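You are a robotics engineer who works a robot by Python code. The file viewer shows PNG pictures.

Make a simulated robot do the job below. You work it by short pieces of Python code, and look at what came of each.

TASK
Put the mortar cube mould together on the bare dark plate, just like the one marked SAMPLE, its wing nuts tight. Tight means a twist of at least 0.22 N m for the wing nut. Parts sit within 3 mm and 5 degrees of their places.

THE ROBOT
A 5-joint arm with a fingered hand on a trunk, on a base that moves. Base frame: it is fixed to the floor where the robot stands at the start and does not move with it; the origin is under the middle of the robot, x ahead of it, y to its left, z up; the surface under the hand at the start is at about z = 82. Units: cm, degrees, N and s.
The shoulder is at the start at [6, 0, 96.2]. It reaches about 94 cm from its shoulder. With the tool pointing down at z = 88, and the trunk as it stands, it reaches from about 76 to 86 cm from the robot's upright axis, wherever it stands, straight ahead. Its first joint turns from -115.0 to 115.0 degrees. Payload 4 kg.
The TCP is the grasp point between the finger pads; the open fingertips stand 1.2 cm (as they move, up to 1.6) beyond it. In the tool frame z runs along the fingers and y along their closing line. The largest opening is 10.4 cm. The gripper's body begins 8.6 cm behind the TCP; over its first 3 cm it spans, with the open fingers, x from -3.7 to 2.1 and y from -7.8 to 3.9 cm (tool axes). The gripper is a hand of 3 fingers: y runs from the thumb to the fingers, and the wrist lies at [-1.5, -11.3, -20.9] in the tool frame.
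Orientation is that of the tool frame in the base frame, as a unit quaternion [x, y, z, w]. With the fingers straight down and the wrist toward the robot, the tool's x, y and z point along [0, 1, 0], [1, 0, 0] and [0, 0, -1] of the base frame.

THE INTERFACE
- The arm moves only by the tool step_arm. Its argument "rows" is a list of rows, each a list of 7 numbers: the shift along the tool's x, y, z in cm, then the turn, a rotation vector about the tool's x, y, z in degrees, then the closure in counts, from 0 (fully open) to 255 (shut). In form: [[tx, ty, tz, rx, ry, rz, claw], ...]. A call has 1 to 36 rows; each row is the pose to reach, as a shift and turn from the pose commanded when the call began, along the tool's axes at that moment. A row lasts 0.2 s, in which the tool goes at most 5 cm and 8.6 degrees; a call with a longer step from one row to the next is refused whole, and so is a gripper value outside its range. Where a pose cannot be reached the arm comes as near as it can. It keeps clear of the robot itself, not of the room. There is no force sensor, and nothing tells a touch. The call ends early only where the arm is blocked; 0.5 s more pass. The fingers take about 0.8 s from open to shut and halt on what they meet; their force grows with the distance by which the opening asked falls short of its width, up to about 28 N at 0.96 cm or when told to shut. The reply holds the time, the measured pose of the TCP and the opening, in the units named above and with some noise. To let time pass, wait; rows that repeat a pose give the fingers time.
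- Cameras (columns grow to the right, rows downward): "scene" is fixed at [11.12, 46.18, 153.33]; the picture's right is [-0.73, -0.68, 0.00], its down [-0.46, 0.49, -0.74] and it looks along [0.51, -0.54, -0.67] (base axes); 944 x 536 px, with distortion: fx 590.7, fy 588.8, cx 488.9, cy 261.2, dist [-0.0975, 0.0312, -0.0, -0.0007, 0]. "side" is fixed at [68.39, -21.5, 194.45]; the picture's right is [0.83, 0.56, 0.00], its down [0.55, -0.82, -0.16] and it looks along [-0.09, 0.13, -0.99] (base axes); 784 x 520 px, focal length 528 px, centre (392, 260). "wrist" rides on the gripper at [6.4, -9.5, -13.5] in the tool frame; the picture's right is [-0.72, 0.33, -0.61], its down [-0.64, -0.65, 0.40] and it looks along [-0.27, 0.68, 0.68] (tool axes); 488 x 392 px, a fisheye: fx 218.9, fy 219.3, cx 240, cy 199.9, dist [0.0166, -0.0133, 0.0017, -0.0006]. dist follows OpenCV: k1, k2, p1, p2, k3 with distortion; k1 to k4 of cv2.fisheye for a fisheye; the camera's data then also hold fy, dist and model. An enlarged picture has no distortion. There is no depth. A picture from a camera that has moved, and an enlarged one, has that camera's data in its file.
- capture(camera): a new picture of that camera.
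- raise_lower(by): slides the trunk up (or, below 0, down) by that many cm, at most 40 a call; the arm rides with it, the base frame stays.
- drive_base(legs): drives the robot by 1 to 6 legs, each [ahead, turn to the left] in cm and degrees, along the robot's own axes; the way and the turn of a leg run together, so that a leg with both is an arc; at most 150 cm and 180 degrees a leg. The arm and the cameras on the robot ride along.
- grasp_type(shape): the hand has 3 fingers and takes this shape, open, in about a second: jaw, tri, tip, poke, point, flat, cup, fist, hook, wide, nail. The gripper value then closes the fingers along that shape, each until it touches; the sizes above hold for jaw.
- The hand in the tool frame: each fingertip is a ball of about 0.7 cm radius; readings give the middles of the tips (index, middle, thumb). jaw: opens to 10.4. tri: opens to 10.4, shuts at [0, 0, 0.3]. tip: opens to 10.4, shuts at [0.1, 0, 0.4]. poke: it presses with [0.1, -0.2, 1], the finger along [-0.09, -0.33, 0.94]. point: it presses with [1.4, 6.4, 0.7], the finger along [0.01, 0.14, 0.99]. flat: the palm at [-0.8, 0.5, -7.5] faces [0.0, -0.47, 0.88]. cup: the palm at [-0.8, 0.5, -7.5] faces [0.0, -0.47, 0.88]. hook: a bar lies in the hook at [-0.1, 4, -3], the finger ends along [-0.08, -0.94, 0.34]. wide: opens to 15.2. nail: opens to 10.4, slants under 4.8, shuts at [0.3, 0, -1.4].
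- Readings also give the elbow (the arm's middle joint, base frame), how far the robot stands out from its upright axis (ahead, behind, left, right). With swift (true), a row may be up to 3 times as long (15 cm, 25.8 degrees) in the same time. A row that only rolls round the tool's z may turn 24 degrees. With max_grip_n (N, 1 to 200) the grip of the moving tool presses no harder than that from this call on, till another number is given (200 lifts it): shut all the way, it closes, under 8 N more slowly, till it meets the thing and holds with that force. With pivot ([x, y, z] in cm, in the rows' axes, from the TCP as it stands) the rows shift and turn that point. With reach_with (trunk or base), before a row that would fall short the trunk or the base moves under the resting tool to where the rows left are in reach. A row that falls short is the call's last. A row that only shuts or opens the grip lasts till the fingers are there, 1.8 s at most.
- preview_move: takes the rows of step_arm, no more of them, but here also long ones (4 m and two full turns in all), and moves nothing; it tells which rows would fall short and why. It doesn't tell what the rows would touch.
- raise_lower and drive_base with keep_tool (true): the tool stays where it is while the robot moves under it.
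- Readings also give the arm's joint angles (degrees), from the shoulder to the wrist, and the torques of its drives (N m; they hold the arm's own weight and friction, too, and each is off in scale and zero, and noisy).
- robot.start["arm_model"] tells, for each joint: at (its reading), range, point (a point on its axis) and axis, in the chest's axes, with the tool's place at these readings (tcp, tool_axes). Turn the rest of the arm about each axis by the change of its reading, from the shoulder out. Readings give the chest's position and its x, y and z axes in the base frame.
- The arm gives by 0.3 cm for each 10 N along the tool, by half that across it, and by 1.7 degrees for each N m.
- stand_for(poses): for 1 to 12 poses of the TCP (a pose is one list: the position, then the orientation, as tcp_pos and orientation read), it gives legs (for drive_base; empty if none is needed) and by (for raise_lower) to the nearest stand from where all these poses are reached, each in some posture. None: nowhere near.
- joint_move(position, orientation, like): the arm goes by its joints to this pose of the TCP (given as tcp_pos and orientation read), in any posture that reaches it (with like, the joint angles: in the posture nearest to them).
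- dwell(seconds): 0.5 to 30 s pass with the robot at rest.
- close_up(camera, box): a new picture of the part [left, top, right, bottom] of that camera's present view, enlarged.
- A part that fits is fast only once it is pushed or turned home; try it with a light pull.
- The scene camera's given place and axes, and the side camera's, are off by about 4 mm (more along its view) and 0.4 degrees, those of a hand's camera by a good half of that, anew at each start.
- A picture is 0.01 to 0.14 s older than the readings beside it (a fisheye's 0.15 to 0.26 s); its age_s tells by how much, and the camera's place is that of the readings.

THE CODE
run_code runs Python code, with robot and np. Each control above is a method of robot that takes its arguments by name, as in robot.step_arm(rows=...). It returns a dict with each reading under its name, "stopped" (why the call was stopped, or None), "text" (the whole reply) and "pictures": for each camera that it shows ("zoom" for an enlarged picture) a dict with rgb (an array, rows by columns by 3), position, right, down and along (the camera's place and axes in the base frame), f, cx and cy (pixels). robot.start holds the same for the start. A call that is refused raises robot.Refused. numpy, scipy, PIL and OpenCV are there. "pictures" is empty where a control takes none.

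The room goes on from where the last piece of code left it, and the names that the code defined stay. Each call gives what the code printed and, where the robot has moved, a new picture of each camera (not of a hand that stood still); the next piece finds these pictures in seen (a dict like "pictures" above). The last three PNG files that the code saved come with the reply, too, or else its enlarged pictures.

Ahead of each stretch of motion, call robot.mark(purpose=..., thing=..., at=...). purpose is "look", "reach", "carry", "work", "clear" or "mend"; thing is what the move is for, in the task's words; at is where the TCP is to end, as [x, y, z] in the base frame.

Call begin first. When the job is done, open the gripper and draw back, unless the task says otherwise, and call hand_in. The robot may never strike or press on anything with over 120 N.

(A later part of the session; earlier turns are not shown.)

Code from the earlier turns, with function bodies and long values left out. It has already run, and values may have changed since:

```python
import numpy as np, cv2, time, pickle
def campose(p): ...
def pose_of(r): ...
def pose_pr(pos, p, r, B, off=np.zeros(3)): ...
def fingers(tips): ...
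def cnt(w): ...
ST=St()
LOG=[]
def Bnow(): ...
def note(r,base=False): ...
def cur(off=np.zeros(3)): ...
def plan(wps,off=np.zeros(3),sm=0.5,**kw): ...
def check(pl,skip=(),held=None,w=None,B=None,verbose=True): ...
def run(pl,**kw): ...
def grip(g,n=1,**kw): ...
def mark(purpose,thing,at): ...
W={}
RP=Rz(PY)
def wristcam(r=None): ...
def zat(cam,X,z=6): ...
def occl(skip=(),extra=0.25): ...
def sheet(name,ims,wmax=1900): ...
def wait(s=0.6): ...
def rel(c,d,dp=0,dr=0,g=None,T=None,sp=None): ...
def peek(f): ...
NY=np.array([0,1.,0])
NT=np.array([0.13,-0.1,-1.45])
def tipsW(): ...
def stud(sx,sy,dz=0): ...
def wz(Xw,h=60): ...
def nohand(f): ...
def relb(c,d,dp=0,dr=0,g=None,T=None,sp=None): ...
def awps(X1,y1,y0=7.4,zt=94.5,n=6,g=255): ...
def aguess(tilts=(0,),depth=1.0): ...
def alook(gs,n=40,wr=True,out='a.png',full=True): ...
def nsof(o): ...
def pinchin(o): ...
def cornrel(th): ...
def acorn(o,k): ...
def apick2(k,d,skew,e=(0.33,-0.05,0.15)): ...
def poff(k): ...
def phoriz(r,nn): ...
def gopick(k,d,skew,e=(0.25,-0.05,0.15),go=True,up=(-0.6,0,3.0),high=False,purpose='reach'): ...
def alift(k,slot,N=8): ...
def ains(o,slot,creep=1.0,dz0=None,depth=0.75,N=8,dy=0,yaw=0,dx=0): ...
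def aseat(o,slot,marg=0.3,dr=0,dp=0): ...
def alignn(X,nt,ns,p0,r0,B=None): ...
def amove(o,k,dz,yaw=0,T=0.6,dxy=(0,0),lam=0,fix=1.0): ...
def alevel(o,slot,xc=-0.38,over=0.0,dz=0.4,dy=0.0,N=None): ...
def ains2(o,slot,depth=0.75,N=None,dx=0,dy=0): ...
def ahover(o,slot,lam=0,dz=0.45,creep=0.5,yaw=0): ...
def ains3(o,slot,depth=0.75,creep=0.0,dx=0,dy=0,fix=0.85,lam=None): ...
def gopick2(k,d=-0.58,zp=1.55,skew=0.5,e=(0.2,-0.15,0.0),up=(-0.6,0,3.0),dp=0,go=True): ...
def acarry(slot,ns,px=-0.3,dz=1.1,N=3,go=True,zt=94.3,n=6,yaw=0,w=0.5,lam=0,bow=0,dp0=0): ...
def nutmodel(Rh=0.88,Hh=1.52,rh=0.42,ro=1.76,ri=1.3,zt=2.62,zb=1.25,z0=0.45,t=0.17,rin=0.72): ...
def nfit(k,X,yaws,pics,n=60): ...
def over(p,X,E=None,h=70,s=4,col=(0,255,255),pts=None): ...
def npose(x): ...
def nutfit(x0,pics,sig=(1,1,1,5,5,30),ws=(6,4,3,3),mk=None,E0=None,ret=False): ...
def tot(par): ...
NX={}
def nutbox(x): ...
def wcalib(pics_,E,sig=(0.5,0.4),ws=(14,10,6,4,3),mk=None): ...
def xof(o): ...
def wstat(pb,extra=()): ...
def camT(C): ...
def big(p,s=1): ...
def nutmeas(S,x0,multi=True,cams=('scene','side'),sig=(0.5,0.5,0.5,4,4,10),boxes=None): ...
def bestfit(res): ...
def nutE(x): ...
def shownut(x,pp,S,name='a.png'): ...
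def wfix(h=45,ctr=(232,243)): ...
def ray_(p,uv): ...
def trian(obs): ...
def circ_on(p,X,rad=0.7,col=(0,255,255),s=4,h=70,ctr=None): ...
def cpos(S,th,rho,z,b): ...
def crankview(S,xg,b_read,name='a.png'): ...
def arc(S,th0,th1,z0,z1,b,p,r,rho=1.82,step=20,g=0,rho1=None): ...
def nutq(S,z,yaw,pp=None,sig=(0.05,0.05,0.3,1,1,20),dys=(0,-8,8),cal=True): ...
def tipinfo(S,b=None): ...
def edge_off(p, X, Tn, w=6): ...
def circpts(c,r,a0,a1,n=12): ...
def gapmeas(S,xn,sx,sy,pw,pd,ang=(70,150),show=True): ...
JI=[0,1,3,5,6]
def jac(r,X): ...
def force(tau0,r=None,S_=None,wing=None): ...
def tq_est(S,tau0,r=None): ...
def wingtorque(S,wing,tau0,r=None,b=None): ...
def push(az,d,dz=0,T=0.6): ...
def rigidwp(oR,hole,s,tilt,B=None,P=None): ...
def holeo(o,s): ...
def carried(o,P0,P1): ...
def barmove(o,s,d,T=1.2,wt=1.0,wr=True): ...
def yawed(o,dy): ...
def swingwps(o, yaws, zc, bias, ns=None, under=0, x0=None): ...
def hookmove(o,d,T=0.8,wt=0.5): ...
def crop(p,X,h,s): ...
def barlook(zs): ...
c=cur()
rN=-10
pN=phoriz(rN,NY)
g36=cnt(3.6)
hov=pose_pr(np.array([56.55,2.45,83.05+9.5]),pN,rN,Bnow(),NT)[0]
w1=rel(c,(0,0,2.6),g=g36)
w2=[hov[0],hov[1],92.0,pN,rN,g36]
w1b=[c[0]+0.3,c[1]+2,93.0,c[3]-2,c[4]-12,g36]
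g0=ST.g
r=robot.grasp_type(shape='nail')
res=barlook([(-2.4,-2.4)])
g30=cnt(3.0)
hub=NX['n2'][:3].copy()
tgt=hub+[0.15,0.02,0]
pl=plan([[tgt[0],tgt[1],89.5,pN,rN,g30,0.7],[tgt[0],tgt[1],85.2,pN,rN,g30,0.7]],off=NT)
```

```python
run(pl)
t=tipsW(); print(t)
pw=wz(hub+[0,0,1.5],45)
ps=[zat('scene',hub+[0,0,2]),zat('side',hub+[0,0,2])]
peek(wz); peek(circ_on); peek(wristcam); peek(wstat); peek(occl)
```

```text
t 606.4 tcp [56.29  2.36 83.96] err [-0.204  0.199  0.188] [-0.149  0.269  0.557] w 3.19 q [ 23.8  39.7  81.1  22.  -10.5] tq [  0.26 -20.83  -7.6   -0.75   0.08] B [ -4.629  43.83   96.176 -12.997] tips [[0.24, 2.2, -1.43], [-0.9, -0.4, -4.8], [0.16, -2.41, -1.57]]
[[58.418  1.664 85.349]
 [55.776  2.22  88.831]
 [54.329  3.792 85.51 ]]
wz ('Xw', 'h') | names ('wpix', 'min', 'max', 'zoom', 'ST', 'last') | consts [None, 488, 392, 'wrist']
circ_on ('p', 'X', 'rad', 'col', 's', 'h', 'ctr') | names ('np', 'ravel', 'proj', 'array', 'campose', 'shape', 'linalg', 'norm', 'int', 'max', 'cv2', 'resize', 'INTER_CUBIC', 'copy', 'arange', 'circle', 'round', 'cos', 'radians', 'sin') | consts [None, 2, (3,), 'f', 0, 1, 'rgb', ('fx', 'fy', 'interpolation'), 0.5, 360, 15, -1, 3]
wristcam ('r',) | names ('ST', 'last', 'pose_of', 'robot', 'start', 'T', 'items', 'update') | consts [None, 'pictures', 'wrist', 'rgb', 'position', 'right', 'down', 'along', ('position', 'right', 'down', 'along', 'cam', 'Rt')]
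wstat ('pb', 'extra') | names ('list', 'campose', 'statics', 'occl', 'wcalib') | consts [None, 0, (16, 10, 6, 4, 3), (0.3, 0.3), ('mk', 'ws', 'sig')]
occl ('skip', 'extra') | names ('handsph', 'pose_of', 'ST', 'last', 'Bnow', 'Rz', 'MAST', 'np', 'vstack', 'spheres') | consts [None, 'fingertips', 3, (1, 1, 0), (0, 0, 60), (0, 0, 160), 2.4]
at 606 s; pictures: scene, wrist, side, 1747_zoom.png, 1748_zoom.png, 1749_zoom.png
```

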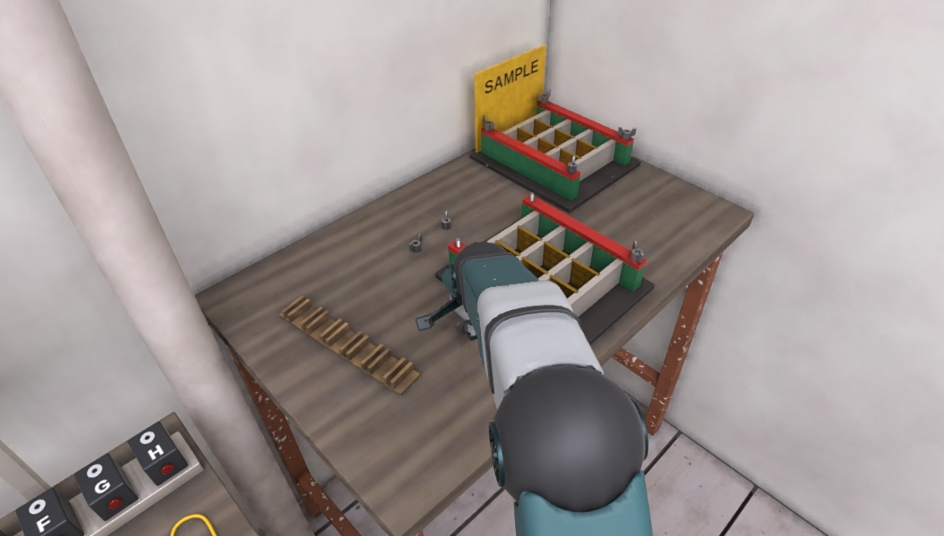

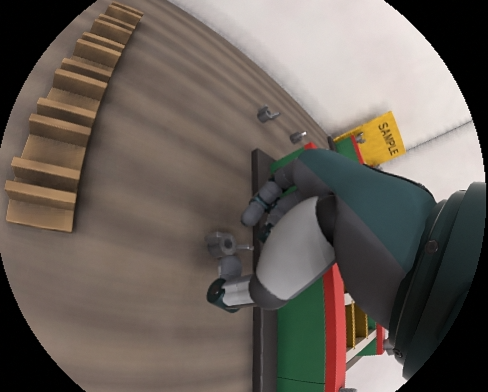

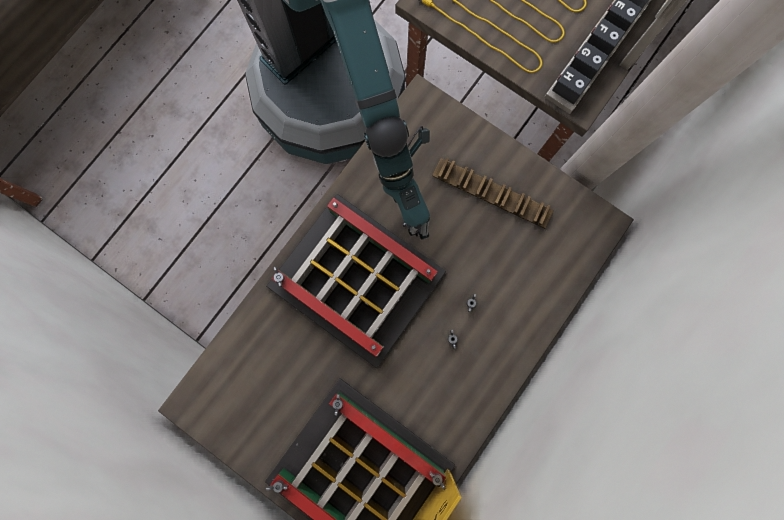

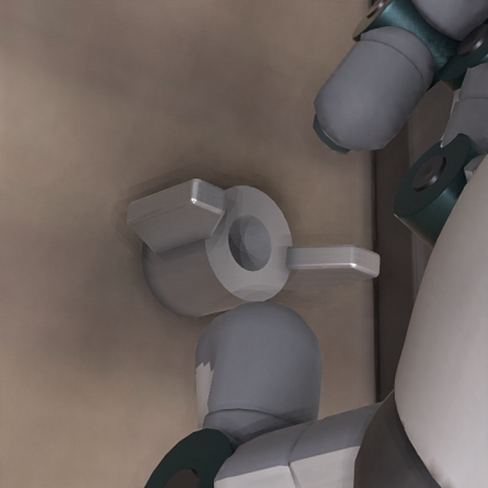

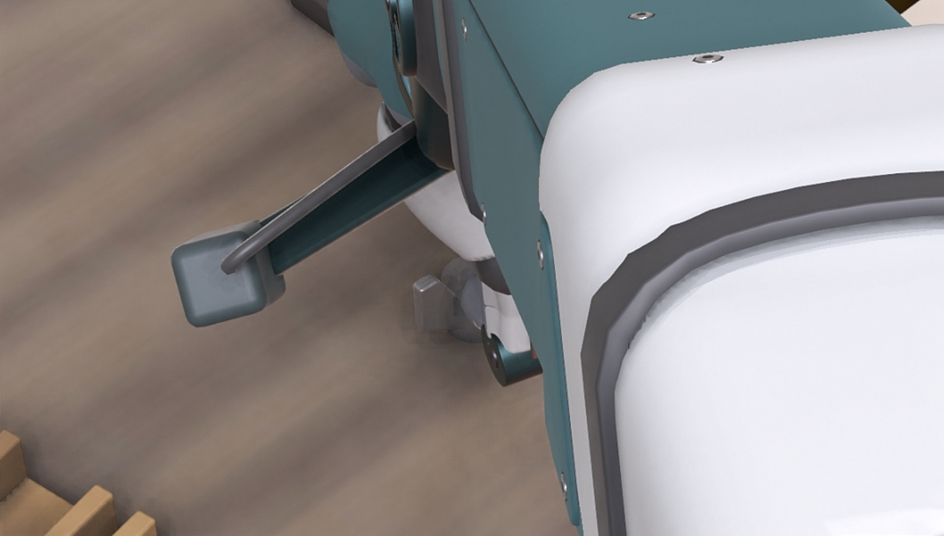

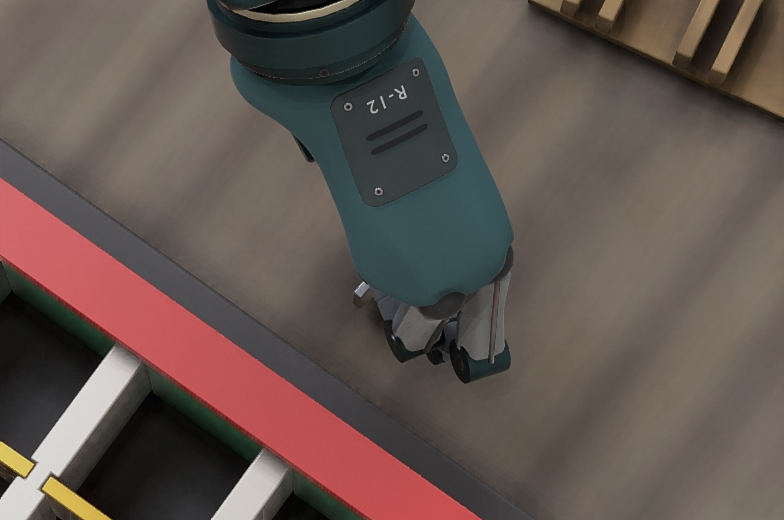

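```python
for dz in (0.0,0.25,0.5):
    r_=nutfit(np.array([56.393,2.6,81.85+dz,0,0,82.25]),[pw],sig=(1,1,0.01,1,1,3),ret=True)
    print(r_)
r_=nutfit(np.array([56.393,2.6,82.1,0,0,82.25]),[pw],sig=(1,1,1,1,1,3),ret=True); print(r_)
xw=r_[0]
shownut(xw,[pw],hub+[0,0,1],'a.png')
ims=[circ_on(pw,t[i],0.7,(255,0,0),3,120) for i in (0,2)]
sheet('b.png',ims)
```

```text
(array([56.487,  2.47 , 81.85 , -0.616, -0.732, 81.295]), np.float64(102.08455793323385), 135)
(array([56.443,  2.584, 81.943,  0.612, -0.245, 81.392]), np.float64(99.96591781515028), 133)
(array([56.351,  2.625, 82.35 ,  0.508,  0.417, 79.911]), np.float64(50.35897495988064), 92)
(array([56.462,  2.529, 81.892,  0.29 , -0.305, 81.252]), np.float64(100.06211011303222), 133)
at 606 s; pictures: a.png, b.png
```

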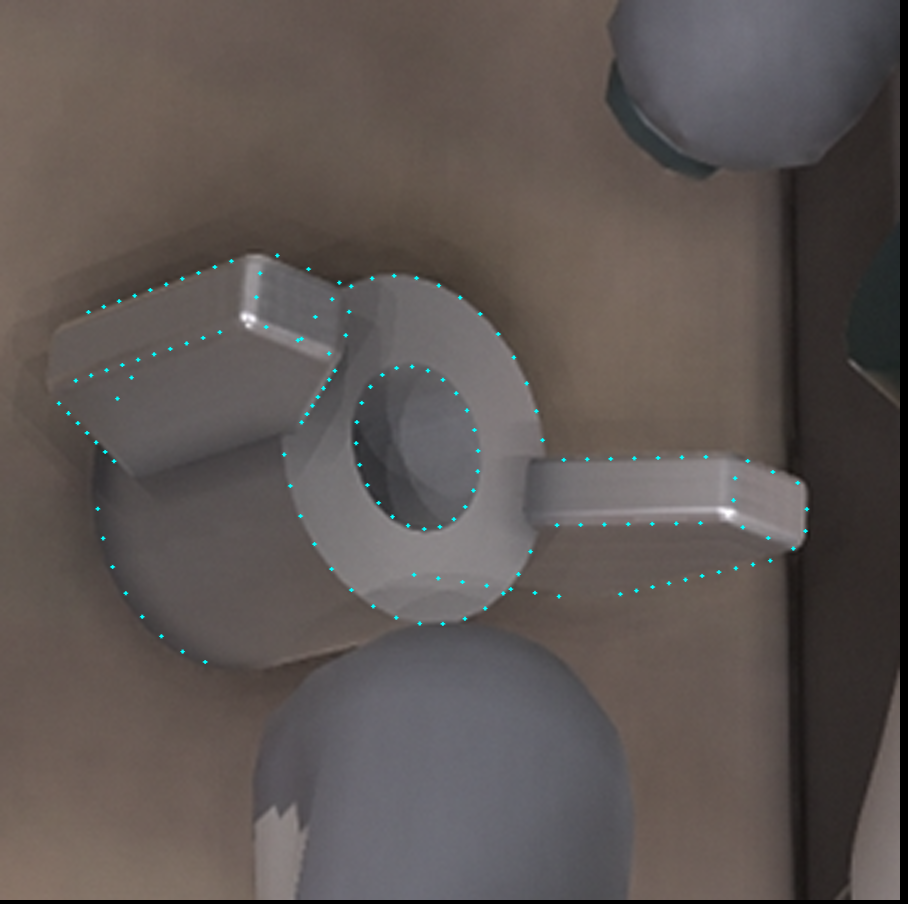

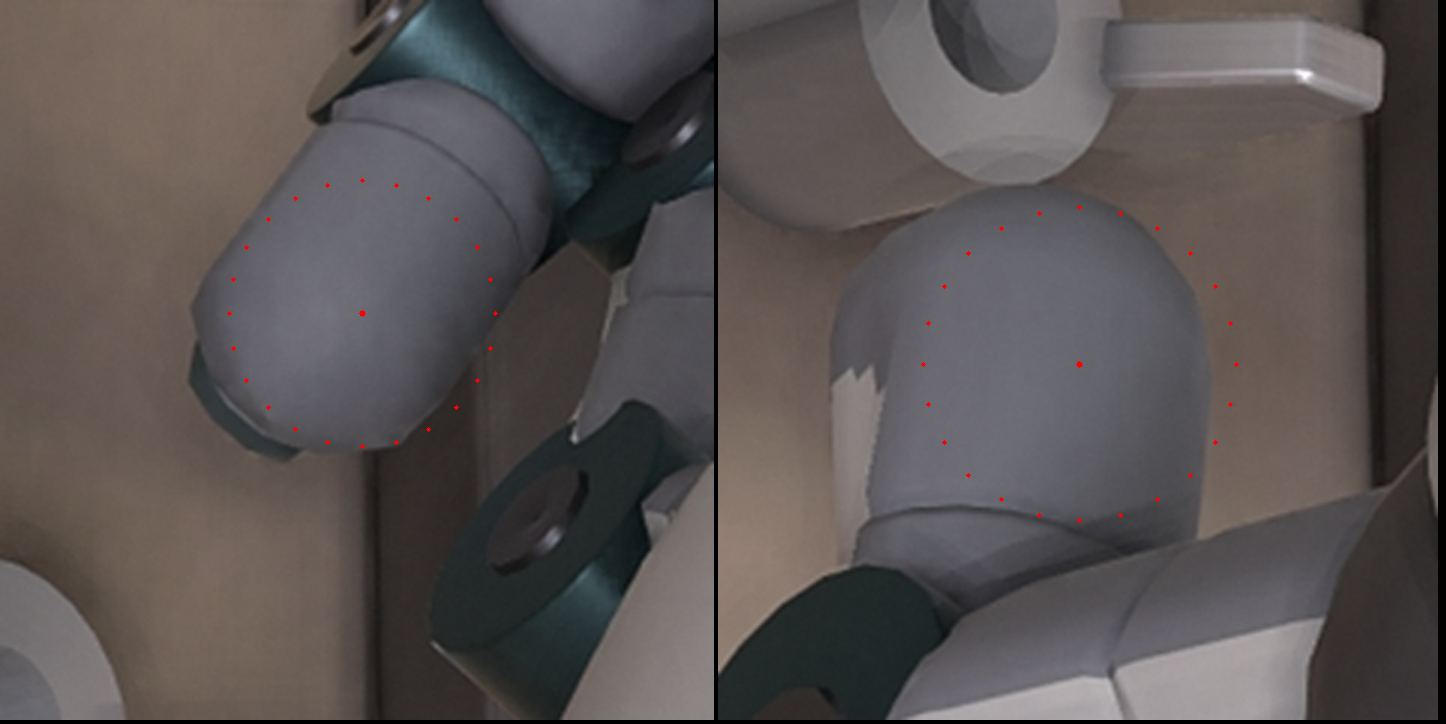

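```python
c=cur(NT)
pl=plan([relb(c,(0.06,-0.26,-1.0),g=g30,T=0.5),relb(c,(0.06,-0.26,-2.08),g=g30,T=0.5)],off=NT)
check(pl,skip=('n2',))
run(pl)
t=tipsW(); print(t, (t[0]+t[2])/2)
pw=wz(hub+[0,0,1.5],45)
r_=nutfit(np.array([56.45,2.5,81.9,0,0,82.25]),[pw],sig=(1,1,0.2,1,1,3),ret=True,mk=occl()); print(r_)
```

```text
rows 8 joint margin 58.2 q_end [ 23.976  42.073  80.984  19.527 -10.   ] hand [(0.51, 'table', 7), (1.74, 'plate', 7), (2.84, 'G1', 4), (3.04, 'R1', 3)] held []
t 608.3 tcp [56.46  2.06 82.01] err [-0.094  0.159  0.318] [-0.313  0.298  0.448] w 2.99 q [ 24.   41.5  81.2  19.9 -10.7] tq [ -0.11 -18.07  -5.44  -0.06   0.12] B [ -4.629  43.83   96.177 -12.997] tips [[0.21, 2.21, -1.27], [-0.91, -0.43, -4.84], [0.21, -2.27, -1.47]]
[[58.571  1.312 83.244]
 [55.919  1.946 86.923]
 [54.647  3.472 83.451]] [56.609  2.392 83.348]
(array([56.429,  2.356, 81.86 , -0.051, -2.054, 79.199]), np.float64(21.211391703160626), 31)
at 608 s; pictures: scene, wrist, side, 1752_zoom.png
```

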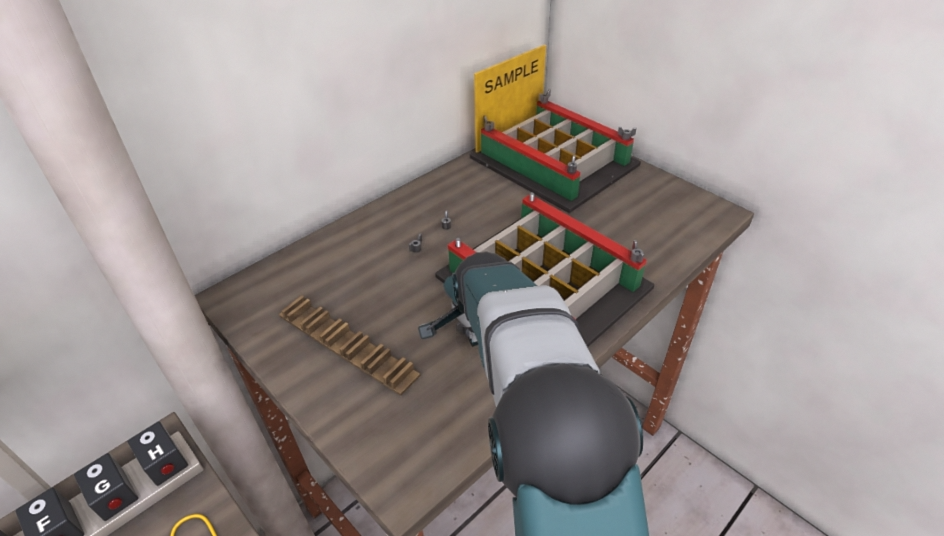

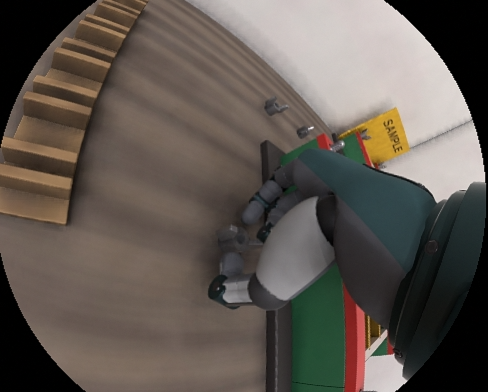

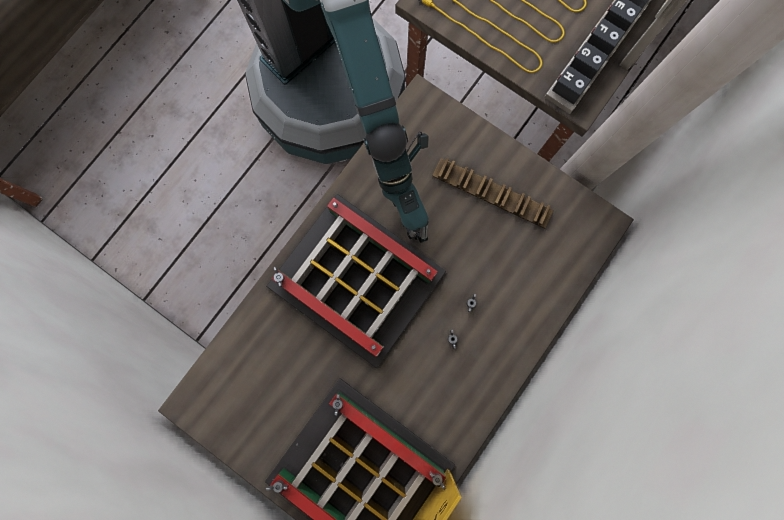

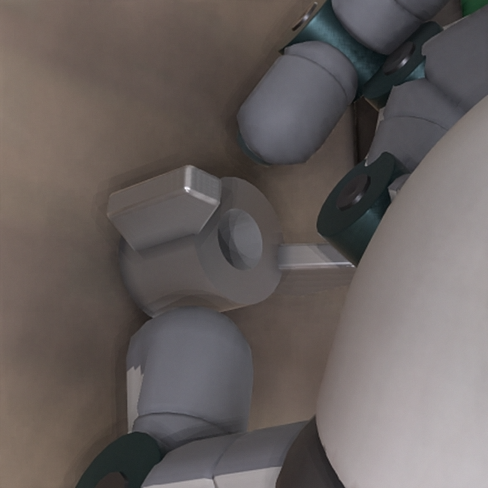

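```python
print(W['plate'])
p1=wz(t[0]+[0.8,-0.5,0.5],40)
p2=zat('side',t[0]); p3=zat('scene',hub+[0,0,1])
sheet('a.png',[big(p1,2),big(p2,1.3)])
print(force(np.array(LOG[-2]['joint torques'])[JI]))
```

```text
(array([ 54.007, -14.536,  82.46 ]), array([[ 0.999,  0.041,  0.   ],
       [-0.041,  0.999, -0.   ],
       [-0.   ,  0.   ,  1.   ]]), array([14.59, 12.58,  0.61]))
Traceback (most recent call last):
  File "code297", line 4, in <module>
    sheet('a.png',[big(p1,2),big(p2,1.3)])
                             ~~~^^^^^^^^
  File "code211", line 5, in big
    im=Image.fromarray(p['rgb']); return im.resize((im.width*s,im.height*s),Image.LANCZOS)
                                         ~~~~~~~~~^^^^^^^^^^^^^^^^^^^^^^^^^^^^^^^^^^^^^^^^
TypeError: 'float' object cannot be interpreted as an integer
at 608 s; pictures: 1754_zoom.png, 1755_zoom.png, 1756_zoom.png
```

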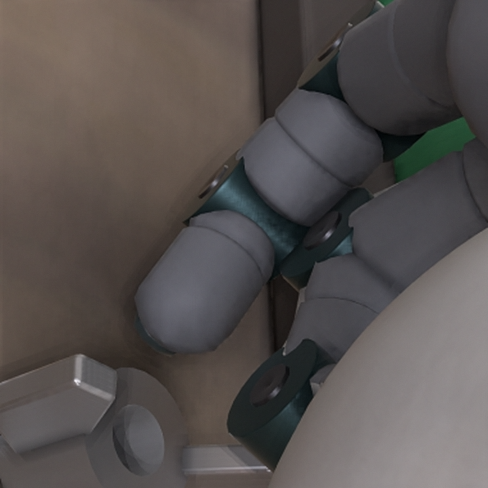

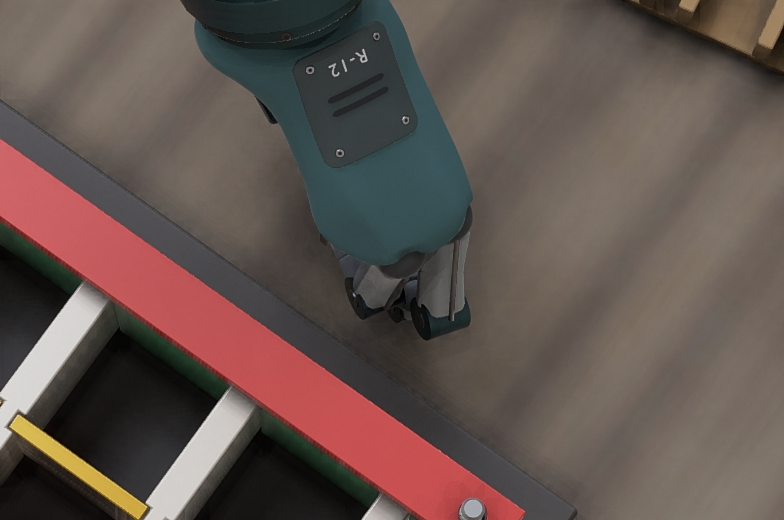

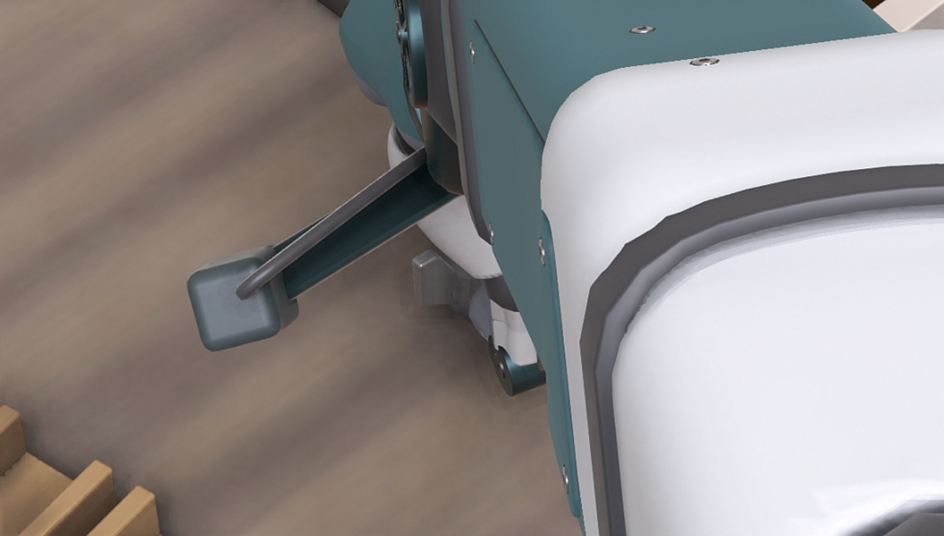

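```python
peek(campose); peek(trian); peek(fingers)
P,R=pose_of(ST.last)
def rayp(p,u,v):
    cp=campose(p)
    return cp
print(campose(p1))
print({k:p1[k] for k in p1 if k not in('rgb',)})
for i in (202,203,204,205,206,236,237,238): print(i,LOG[i]['joint torques'])
r_=nutfit(np.array([56.45,2.5,81.9,0,0,82.25]),[pw],sig=(1,1,0.2,2,2,3),ret=True); print(r_)
shownut(r_[0],[pw],hub+[0,0,1],'a.png')
```

```text
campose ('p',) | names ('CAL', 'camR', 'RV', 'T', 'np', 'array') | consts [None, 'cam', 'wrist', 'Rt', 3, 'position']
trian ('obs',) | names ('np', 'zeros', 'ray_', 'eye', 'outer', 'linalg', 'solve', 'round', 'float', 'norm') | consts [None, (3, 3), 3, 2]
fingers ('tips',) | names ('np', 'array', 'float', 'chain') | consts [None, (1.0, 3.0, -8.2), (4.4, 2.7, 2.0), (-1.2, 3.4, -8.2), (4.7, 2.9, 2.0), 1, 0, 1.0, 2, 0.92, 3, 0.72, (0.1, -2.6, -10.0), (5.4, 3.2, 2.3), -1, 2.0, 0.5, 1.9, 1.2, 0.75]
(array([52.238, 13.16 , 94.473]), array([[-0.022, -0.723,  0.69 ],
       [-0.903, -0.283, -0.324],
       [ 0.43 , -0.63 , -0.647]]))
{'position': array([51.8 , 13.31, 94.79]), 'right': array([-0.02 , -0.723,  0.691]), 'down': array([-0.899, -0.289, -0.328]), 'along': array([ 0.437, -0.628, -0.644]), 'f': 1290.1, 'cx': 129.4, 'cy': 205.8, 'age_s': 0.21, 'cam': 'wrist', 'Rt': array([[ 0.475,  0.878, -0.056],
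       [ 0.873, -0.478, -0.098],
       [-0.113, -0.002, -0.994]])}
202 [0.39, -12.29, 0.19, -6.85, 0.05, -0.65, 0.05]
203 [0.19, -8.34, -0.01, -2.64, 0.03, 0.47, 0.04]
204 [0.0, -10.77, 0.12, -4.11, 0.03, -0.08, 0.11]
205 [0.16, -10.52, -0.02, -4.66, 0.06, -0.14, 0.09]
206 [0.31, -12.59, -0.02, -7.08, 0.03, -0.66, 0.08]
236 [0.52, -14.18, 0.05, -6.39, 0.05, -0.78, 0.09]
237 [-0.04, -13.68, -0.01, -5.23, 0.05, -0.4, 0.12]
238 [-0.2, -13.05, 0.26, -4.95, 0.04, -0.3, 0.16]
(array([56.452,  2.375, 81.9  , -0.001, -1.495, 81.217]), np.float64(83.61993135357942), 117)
at 608 s; pictures: a.png
```

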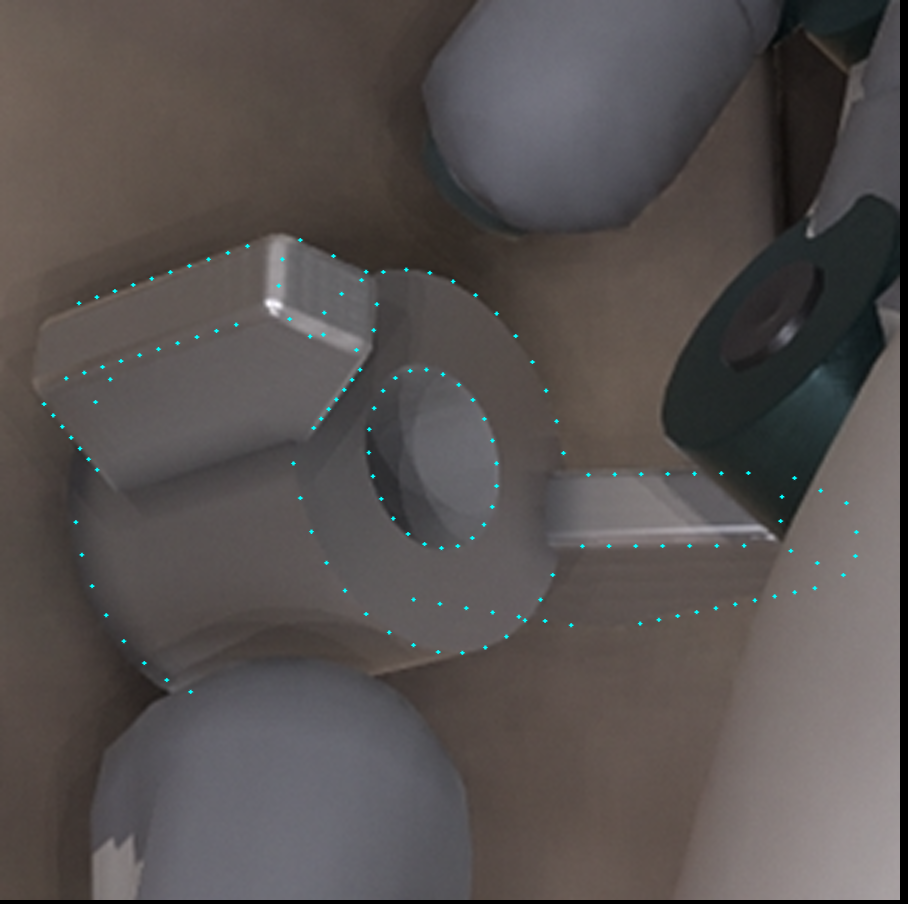

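```python
C,Rc=campose(p1)
def tool_hit(u,v,xt):
    d=np.array([(u-p1['cx'])/p1['f'],(v-p1['cy'])/p1['f'],1.0])
    dw=Rc.T@d if abs(Rc[2]@p1['along'])>0.9 else Rc@d
    o_=R.T@(C-P); dt=R.T@dw
    s=(xt-o_[0])/dt[0]; X=o_+s*dt
    return X.round(2),(P+R@X).round(2)
print('mid DIP',tool_hit(270,385,-0.3), tool_hit(270,385,-0.1))
print('idx DIP',tool_hit(215,183,1.0))
print('idx PIP',tool_hit(330,55,1.3))
tN,RN=npose(r_[0])
for s in (1,-1):
    for rr in (1.4,1.88):
        Xw=tN+RN@np.array([s*rr,0,2.57]); print(s,rr,(R.T@(Xw-P)).round(2),Xw.round(2))
print(fingers(ST.last['fingertips']))
```

```text
mid DIP (array([-0.3 ,  0.28, -3.24]), array([56.75,  1.98, 85.26])) (array([-0.1 ,  0.  , -3.54]), array([56.61,  2.32, 85.54]))
idx DIP (array([ 1.  ,  3.12, -2.45]), array([59.81,  1.68, 84.33]))
idx PIP (array([ 1.3 ,  3.91, -4.6 ]), array([60.77,  1.78, 86.43]))
1 1.4 [ 1.27 -0.7  -2.62] [56.6   3.76 84.47]
1 1.88 [ 1.72 -0.86 -2.68] [56.67  4.23 84.48]
-1 1.4 [-1.35  0.25 -2.32] [56.17  0.99 84.46]
-1 1.88 [-1.8   0.41 -2.26] [56.1   0.52 84.46]
[(array([ 1. ,  3. , -8.2]), array([ 0.608,  5.276, -4.455]), 1.0), (array([ 0.608,  5.276, -4.455]), array([ 0.323,  4.059, -2.061]), 0.92), (array([ 0.323,  4.059, -2.061]), array([ 0.21,  2.21, -1.27]), 0.72), (array([-1.2,  3.4, -8.2]), array([-1.033,  3.621, -3.508]), 1.0), (array([-1.033,  3.621, -3.508]), array([-0.899,  0.738, -3.221]), 0.92), (array([-0.899,  0.738, -3.221]), array([-0.91, -0.43, -4.84]), 0.72), (array([  0.1,  -2.6, -10. ]), array([ 0.129, -4.008, -7.697]), 1.9), (array([ 0.158, -5.417, -5.393]), array([ 0.158, -5.417, -5.393]), 1.2), (array([ 0.158, -5.417, -5.393]), array([ 0.198, -4.407, -2.357]), 1.0), (array([ 0.198, -4.407, -2.357]), array([ 0.21, -2.27, -1.47]), 0.75)]
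at 608 s; pictures: none, as the robot has not moved
```

```python
c=cur(NT)
pl=plan([relb(c,(-0.08,-0.04,0.1),g=g30,T=0.2)],off=NT)
run(pl)
grip(255,1,max_grip_n=5)
t=tipsW(); print(t,(t[0]+t[2])/2)
pw=wz(hub+[0,0,1.5],45)
r_=nutfit(np.array([56.45,2.4,81.9,0,0,82.25]),[pw],sig=(1,1,0.2,2,2,3),ret=True); print(r_)
shownut(r_[0],[pw],hub+[0,0,1],'a.png')
```

```text
t 609.5 tcp [56.31  1.9  82.2 ] err [-0.163  0.039  0.408] [-0.313  0.299  0.515] w 2.99 q [ 24.1  41.4  81.3  19.9 -10.8] tq [  0.15 -17.61  -6.13  -0.15   0.07] B [ -4.63   43.83   96.177 -12.997] tips [[0.21, 2.21, -1.27], [-0.88, -0.48, -4.72], [0.21, -2.27, -1.47]]
t 610.8 tcp [56.34  1.98 82.02] err [-0.133  0.119  0.228] [-0.313  0.299  0.515] w 1.16 q [ 24.1  41.5  81.4  19.9 -10.8] tq [  0.17 -19.44  -6.93  -0.68   0.13] B [ -4.63   43.83   96.177 -12.997] tips [[0.37, 1.12, -1.31], [-0.89, -0.31, -4.98], [0.2, -1.63, -1.52]]
[[57.572  1.896 83.278]
 [55.922  1.84  87.069]
 [55.088  3.083 83.511]] [56.33   2.489 83.394]
(array([56.742,  1.516, 80.935,  2.196,  0.083, 78.729]), np.float64(45.37787892736734), 87)
at 611 s; pictures: scene, wrist, side, a.png
```

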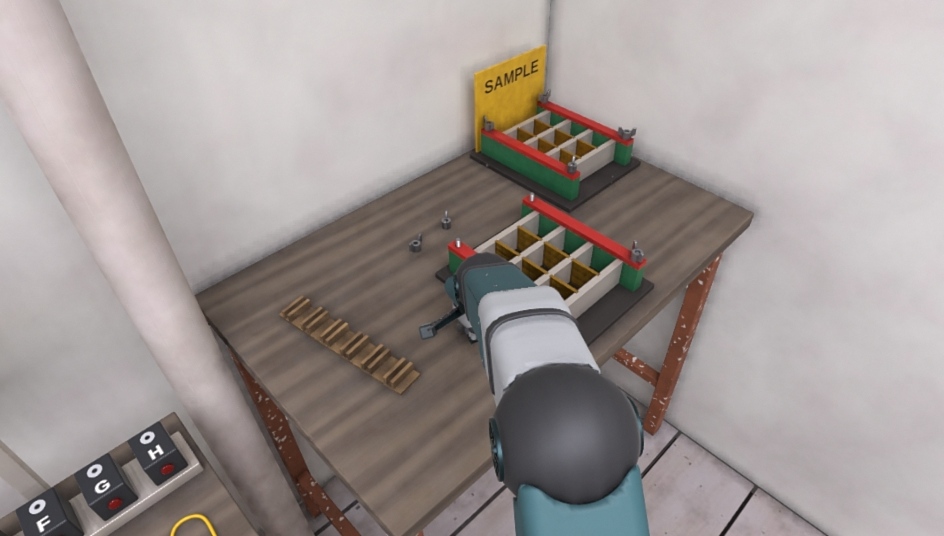

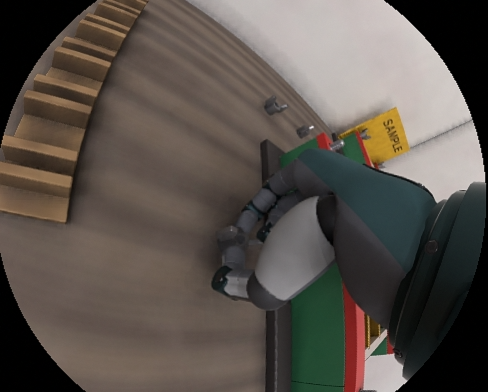

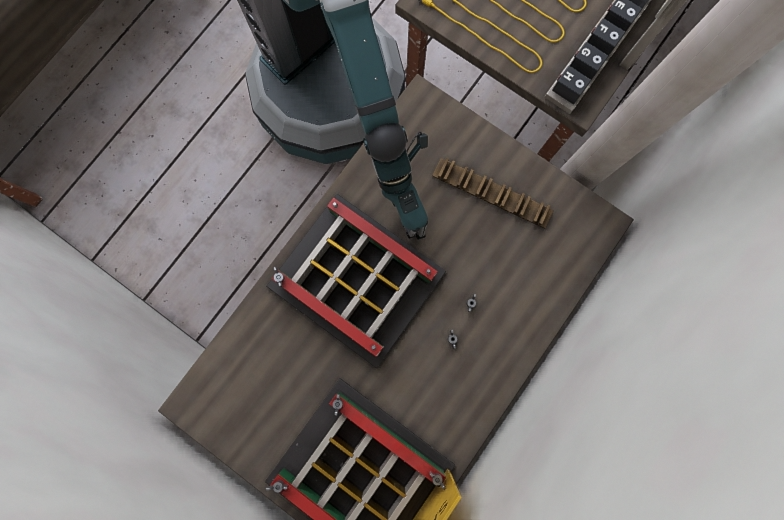

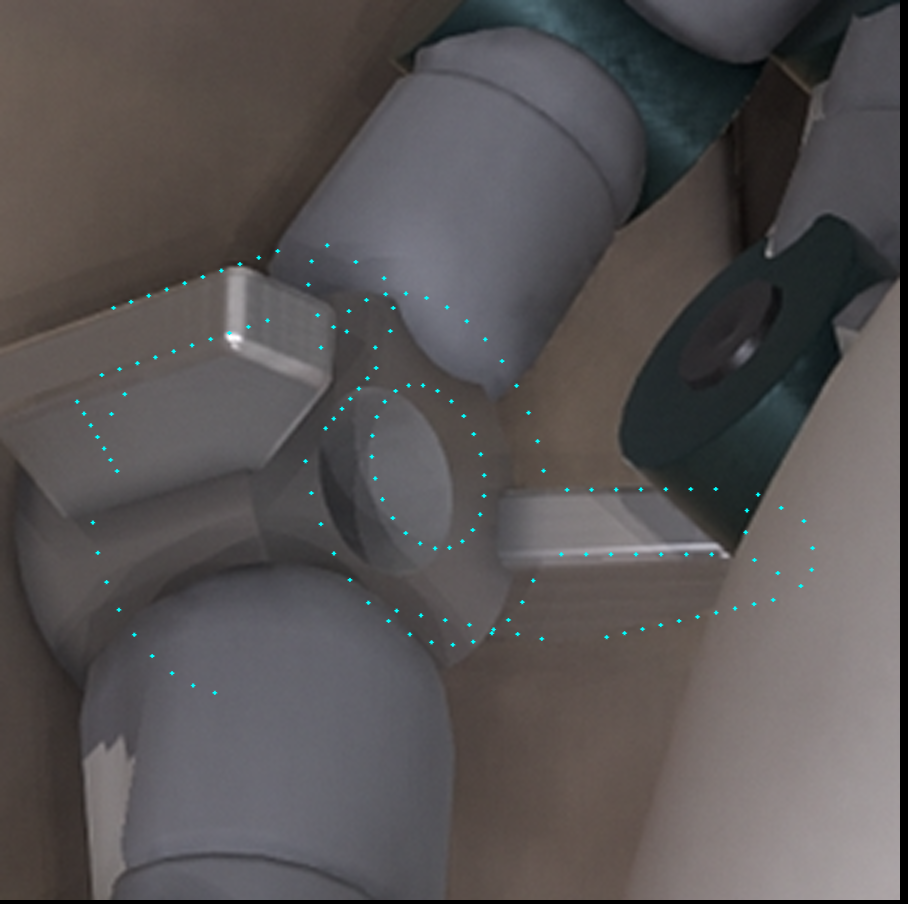

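```python
SNL=stud(-1,1,0); print(SNL)
mark('carry','wing nut onto the near left stud',[SNL[0],SNL[1],89.5])
c=cur(NT)
run(plan([relb(c,(0,0,1.8),g=255,T=0.6)],off=NT))
t=tipsW(); print(t,(t[0]+t[2])/2)
W.pop('n2')
pw=wz(hub+[0,0,3.3],45)
rs=[]
for d in [(0,0,0),(0.15,0,0),(-0.15,0,0),(0,0.15,0),(0,-0.15,0),(0,0,0.15),(0,0,-0.15)]:
    r_=nutfit(np.array([56.4,2.45,83.6,0,0,81.25])+np.r_[d,0,0,0],[pw],sig=(0.15,0.15,0.15,4,4,4),ret=True); print(r_); rs.append(r_)
xb=bestfit(rs)
shownut(xb,[pw],hub+[0,0,2.8],'a.png')
```

```text
[42.706 -4.787 90.455]
t 612.3 tcp [56.34  2.11 83.72] err [-0.133  0.249  0.128] [-0.156  0.258  0.513] w 0.95 q [ 24.   40.2  80.7  21.9 -10.7] tq [  0.64 -20.54  -7.64  -0.69   0.07] B [ -4.63   43.829  96.178 -12.997] tips [[0.27, 1.18, -1.2], [-0.87, -0.21, -5.78], [0.38, -1.45, -1.49]]
[[57.571  1.896 84.88 ]
 [56.06   2.002 89.561]
 [55.329  3.277 85.163]] [56.45   2.587 85.021]
(array([56.276,  2.218, 83.44 , -1.364,  7.199, 84.039]), np.float64(44.76843558986373), 95)
(array([56.913,  1.57 , 82.868, -6.823, -2.889, 76.944]), np.float64(60.44417738607575), 96)
(array([56.255,  2.44 , 83.553, -0.891, -1.396, 78.782]), np.float64(37.12294814403048), 72)
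(array([56.386,  2.77 , 83.62 ,  0.669,  0.721, 81.016]), np.float64(78.93626208272585), 113)
(array([56.189,  2.752, 83.891,  3.148,  3.974, 85.619]), np.float64(44.01211034644102), 86)
(array([56.346,  2.495, 83.81 , -0.578,  1.575, 82.746]), np.float64(31.62400032695649), 76)
(array([56.394,  2.753, 83.597,  0.813,  0.779, 80.921]), np.float64(79.67401798271669), 114)
at 612 s; pictures: scene, wrist, side, a.png
```

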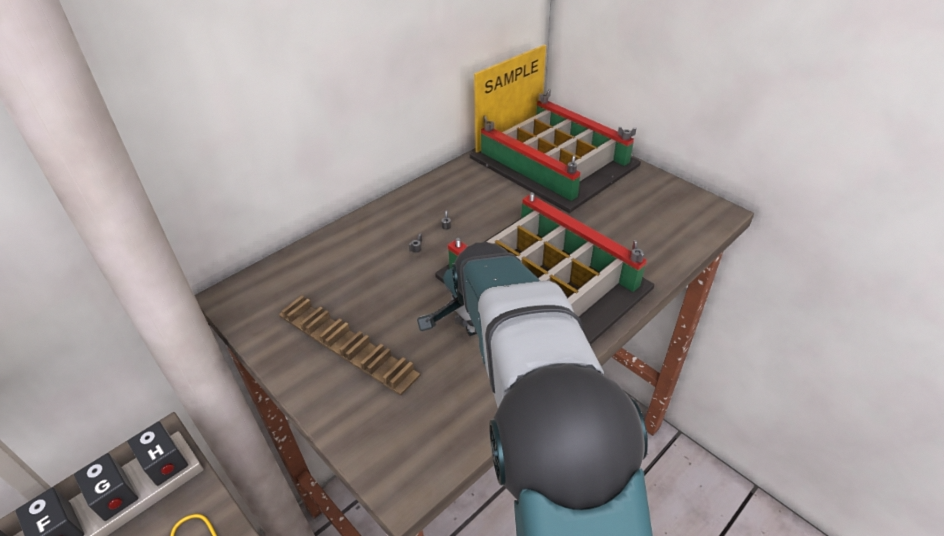

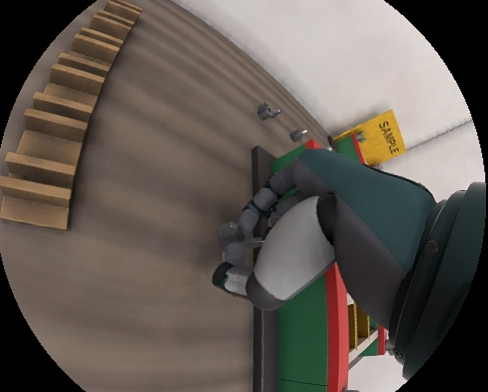

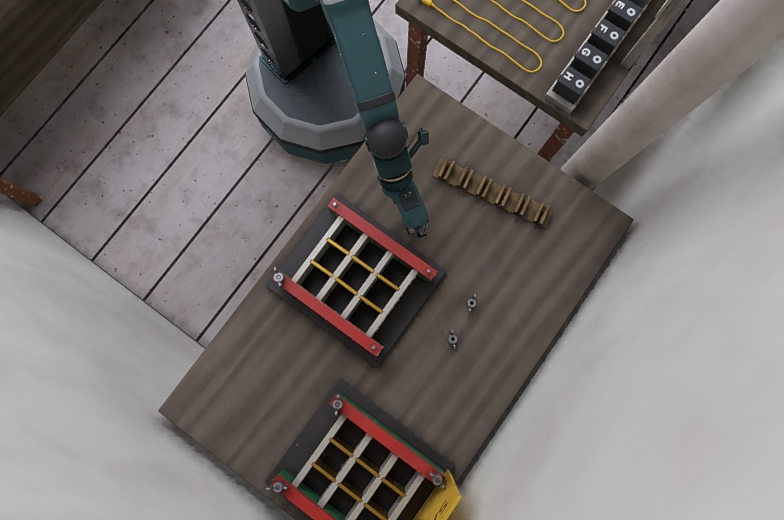

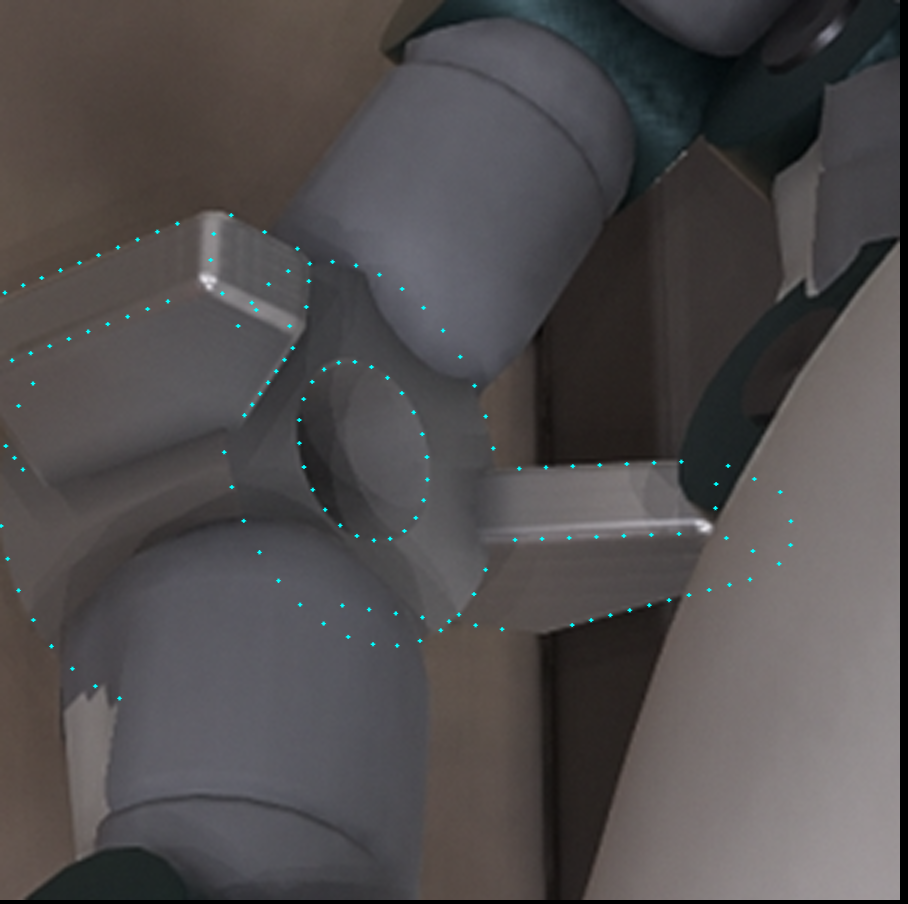

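```python
P,R=pose_of(ST.last); tN,RN=npose(xb); nt0=R.T@(tN-P); print(nt0)
wait(0.5)
pw=wz(hub+[0,0,3.3],45)
r_=nutfit(xb,[pw],sig=(0.15,0.15,0.15,4,4,4),ret=True); print(r_)
P,R=pose_of(ST.last); tN,RN=npose(r_[0]); nt1=R.T@(tN-P); print(nt1)
shownut(r_[0],[pw],hub+[0,0,2.8],'a.png')
```

```text
[ 0.601 -0.26   0.058]
t 612.8 tcp [56.35  2.09 83.7 ] err [-0.123  0.229  0.108] [-0.267  0.458  0.605] w 0.95 q [ 24.   40.2  80.7  21.9 -10.7] tq [  0.3  -20.48  -7.87  -0.72   0.08] B [ -4.631  43.829  96.178 -12.997] tips [[0.27, 1.18, -1.2], [-0.87, -0.21, -5.78], [0.38, -1.45, -1.49]]
(array([56.391,  2.774, 83.622,  0.723,  0.245, 80.937]), np.float64(82.9711491251688), 117)
[ 0.625 -0.289  0.008]
at 613 s; pictures: scene, wrist, side, a.png
```

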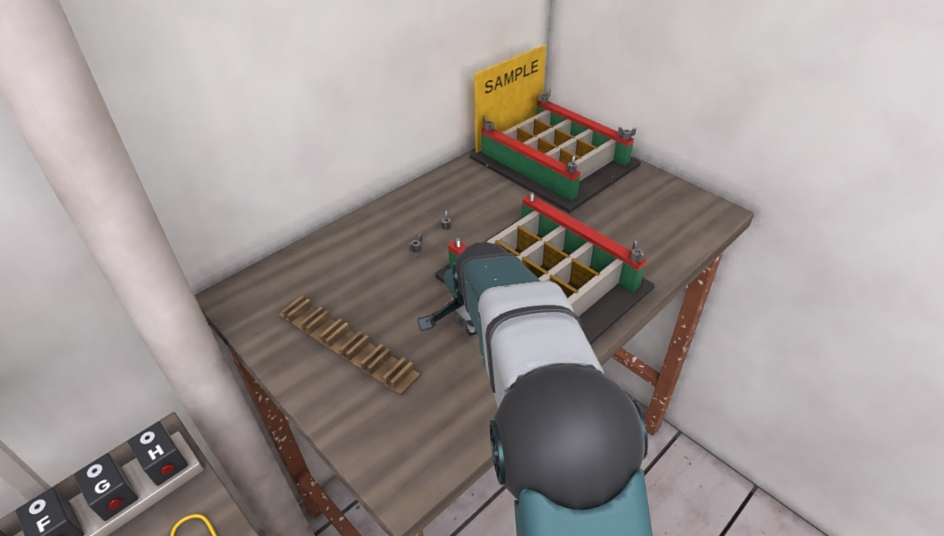

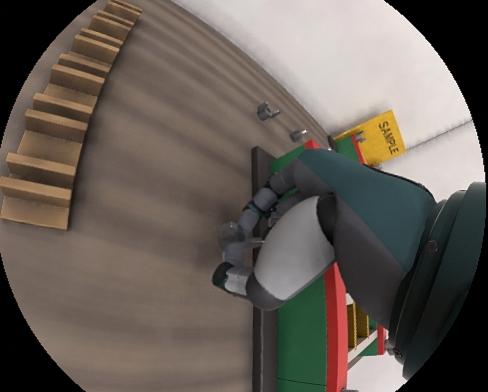

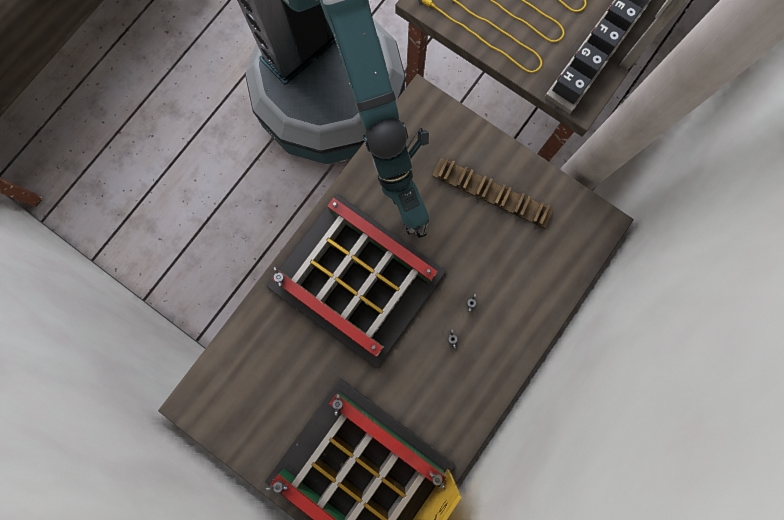

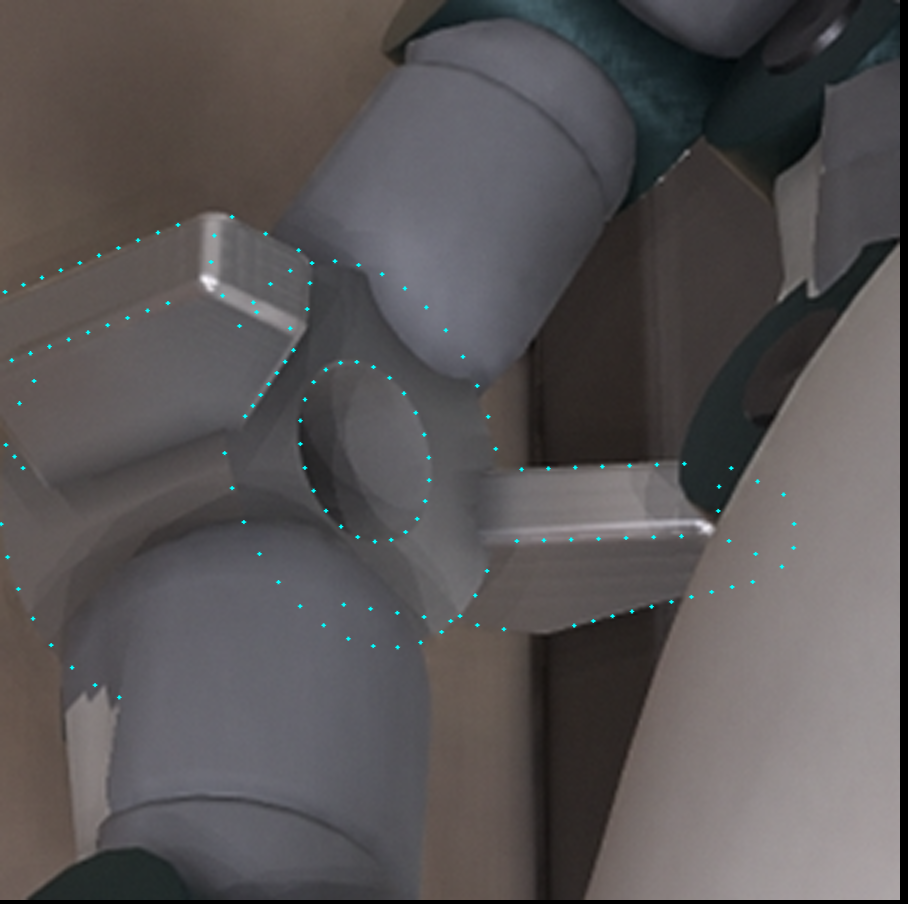

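```python
NO=np.array([0.52,-0.24,-0.03])
c=cur(NO); print(c)
tg=SNL+np.array([0.2,0.05,0.7])
pl=plan([[c[0]-1.0,c[1]+0.2,88.0,pN,rN,255,0.8],[c[0]-6,c[1]-2,92.3,pN,rN,255,0.8],[tg[0]+0.8,tg[1]+0.5,92.3,pN,rN,255,0.8],[tg[0],tg[1],tg[2],pN,rN,255,0.5]],off=NO)
check(pl)
for (ps_,g) in pl: print((ps_[0]+ps_[1]@NO).round(2))
```

```text
[56.516  2.432 83.567 37.422 -9.999]
rows 11 joint margin 44.6 q_end [ 36.783  26.741  90.076  25.767 -10.   ] hand [(1.43, 'sNL', 10), (2.81, 'G1', 0), (2.84, 'R1', 10), (2.96, 'table', 0), (3.4, 'plate', 0)] held []
[56.39  2.46 84.11]
[56.03  2.51 85.61]
[55.08  2.32 87.71]
[53.6   1.78 89.61]
[51.73  0.92 91.11]
[49.74 -0.18 92.01]
[47.65 -1.53 92.3 ]
[45.56 -2.96 92.25]
[43.94 -4.06 91.86]
[43.1  -4.62 91.42]
[42.91 -4.74 91.15]
at 613 s; pictures: none, as the robot has not moved
```

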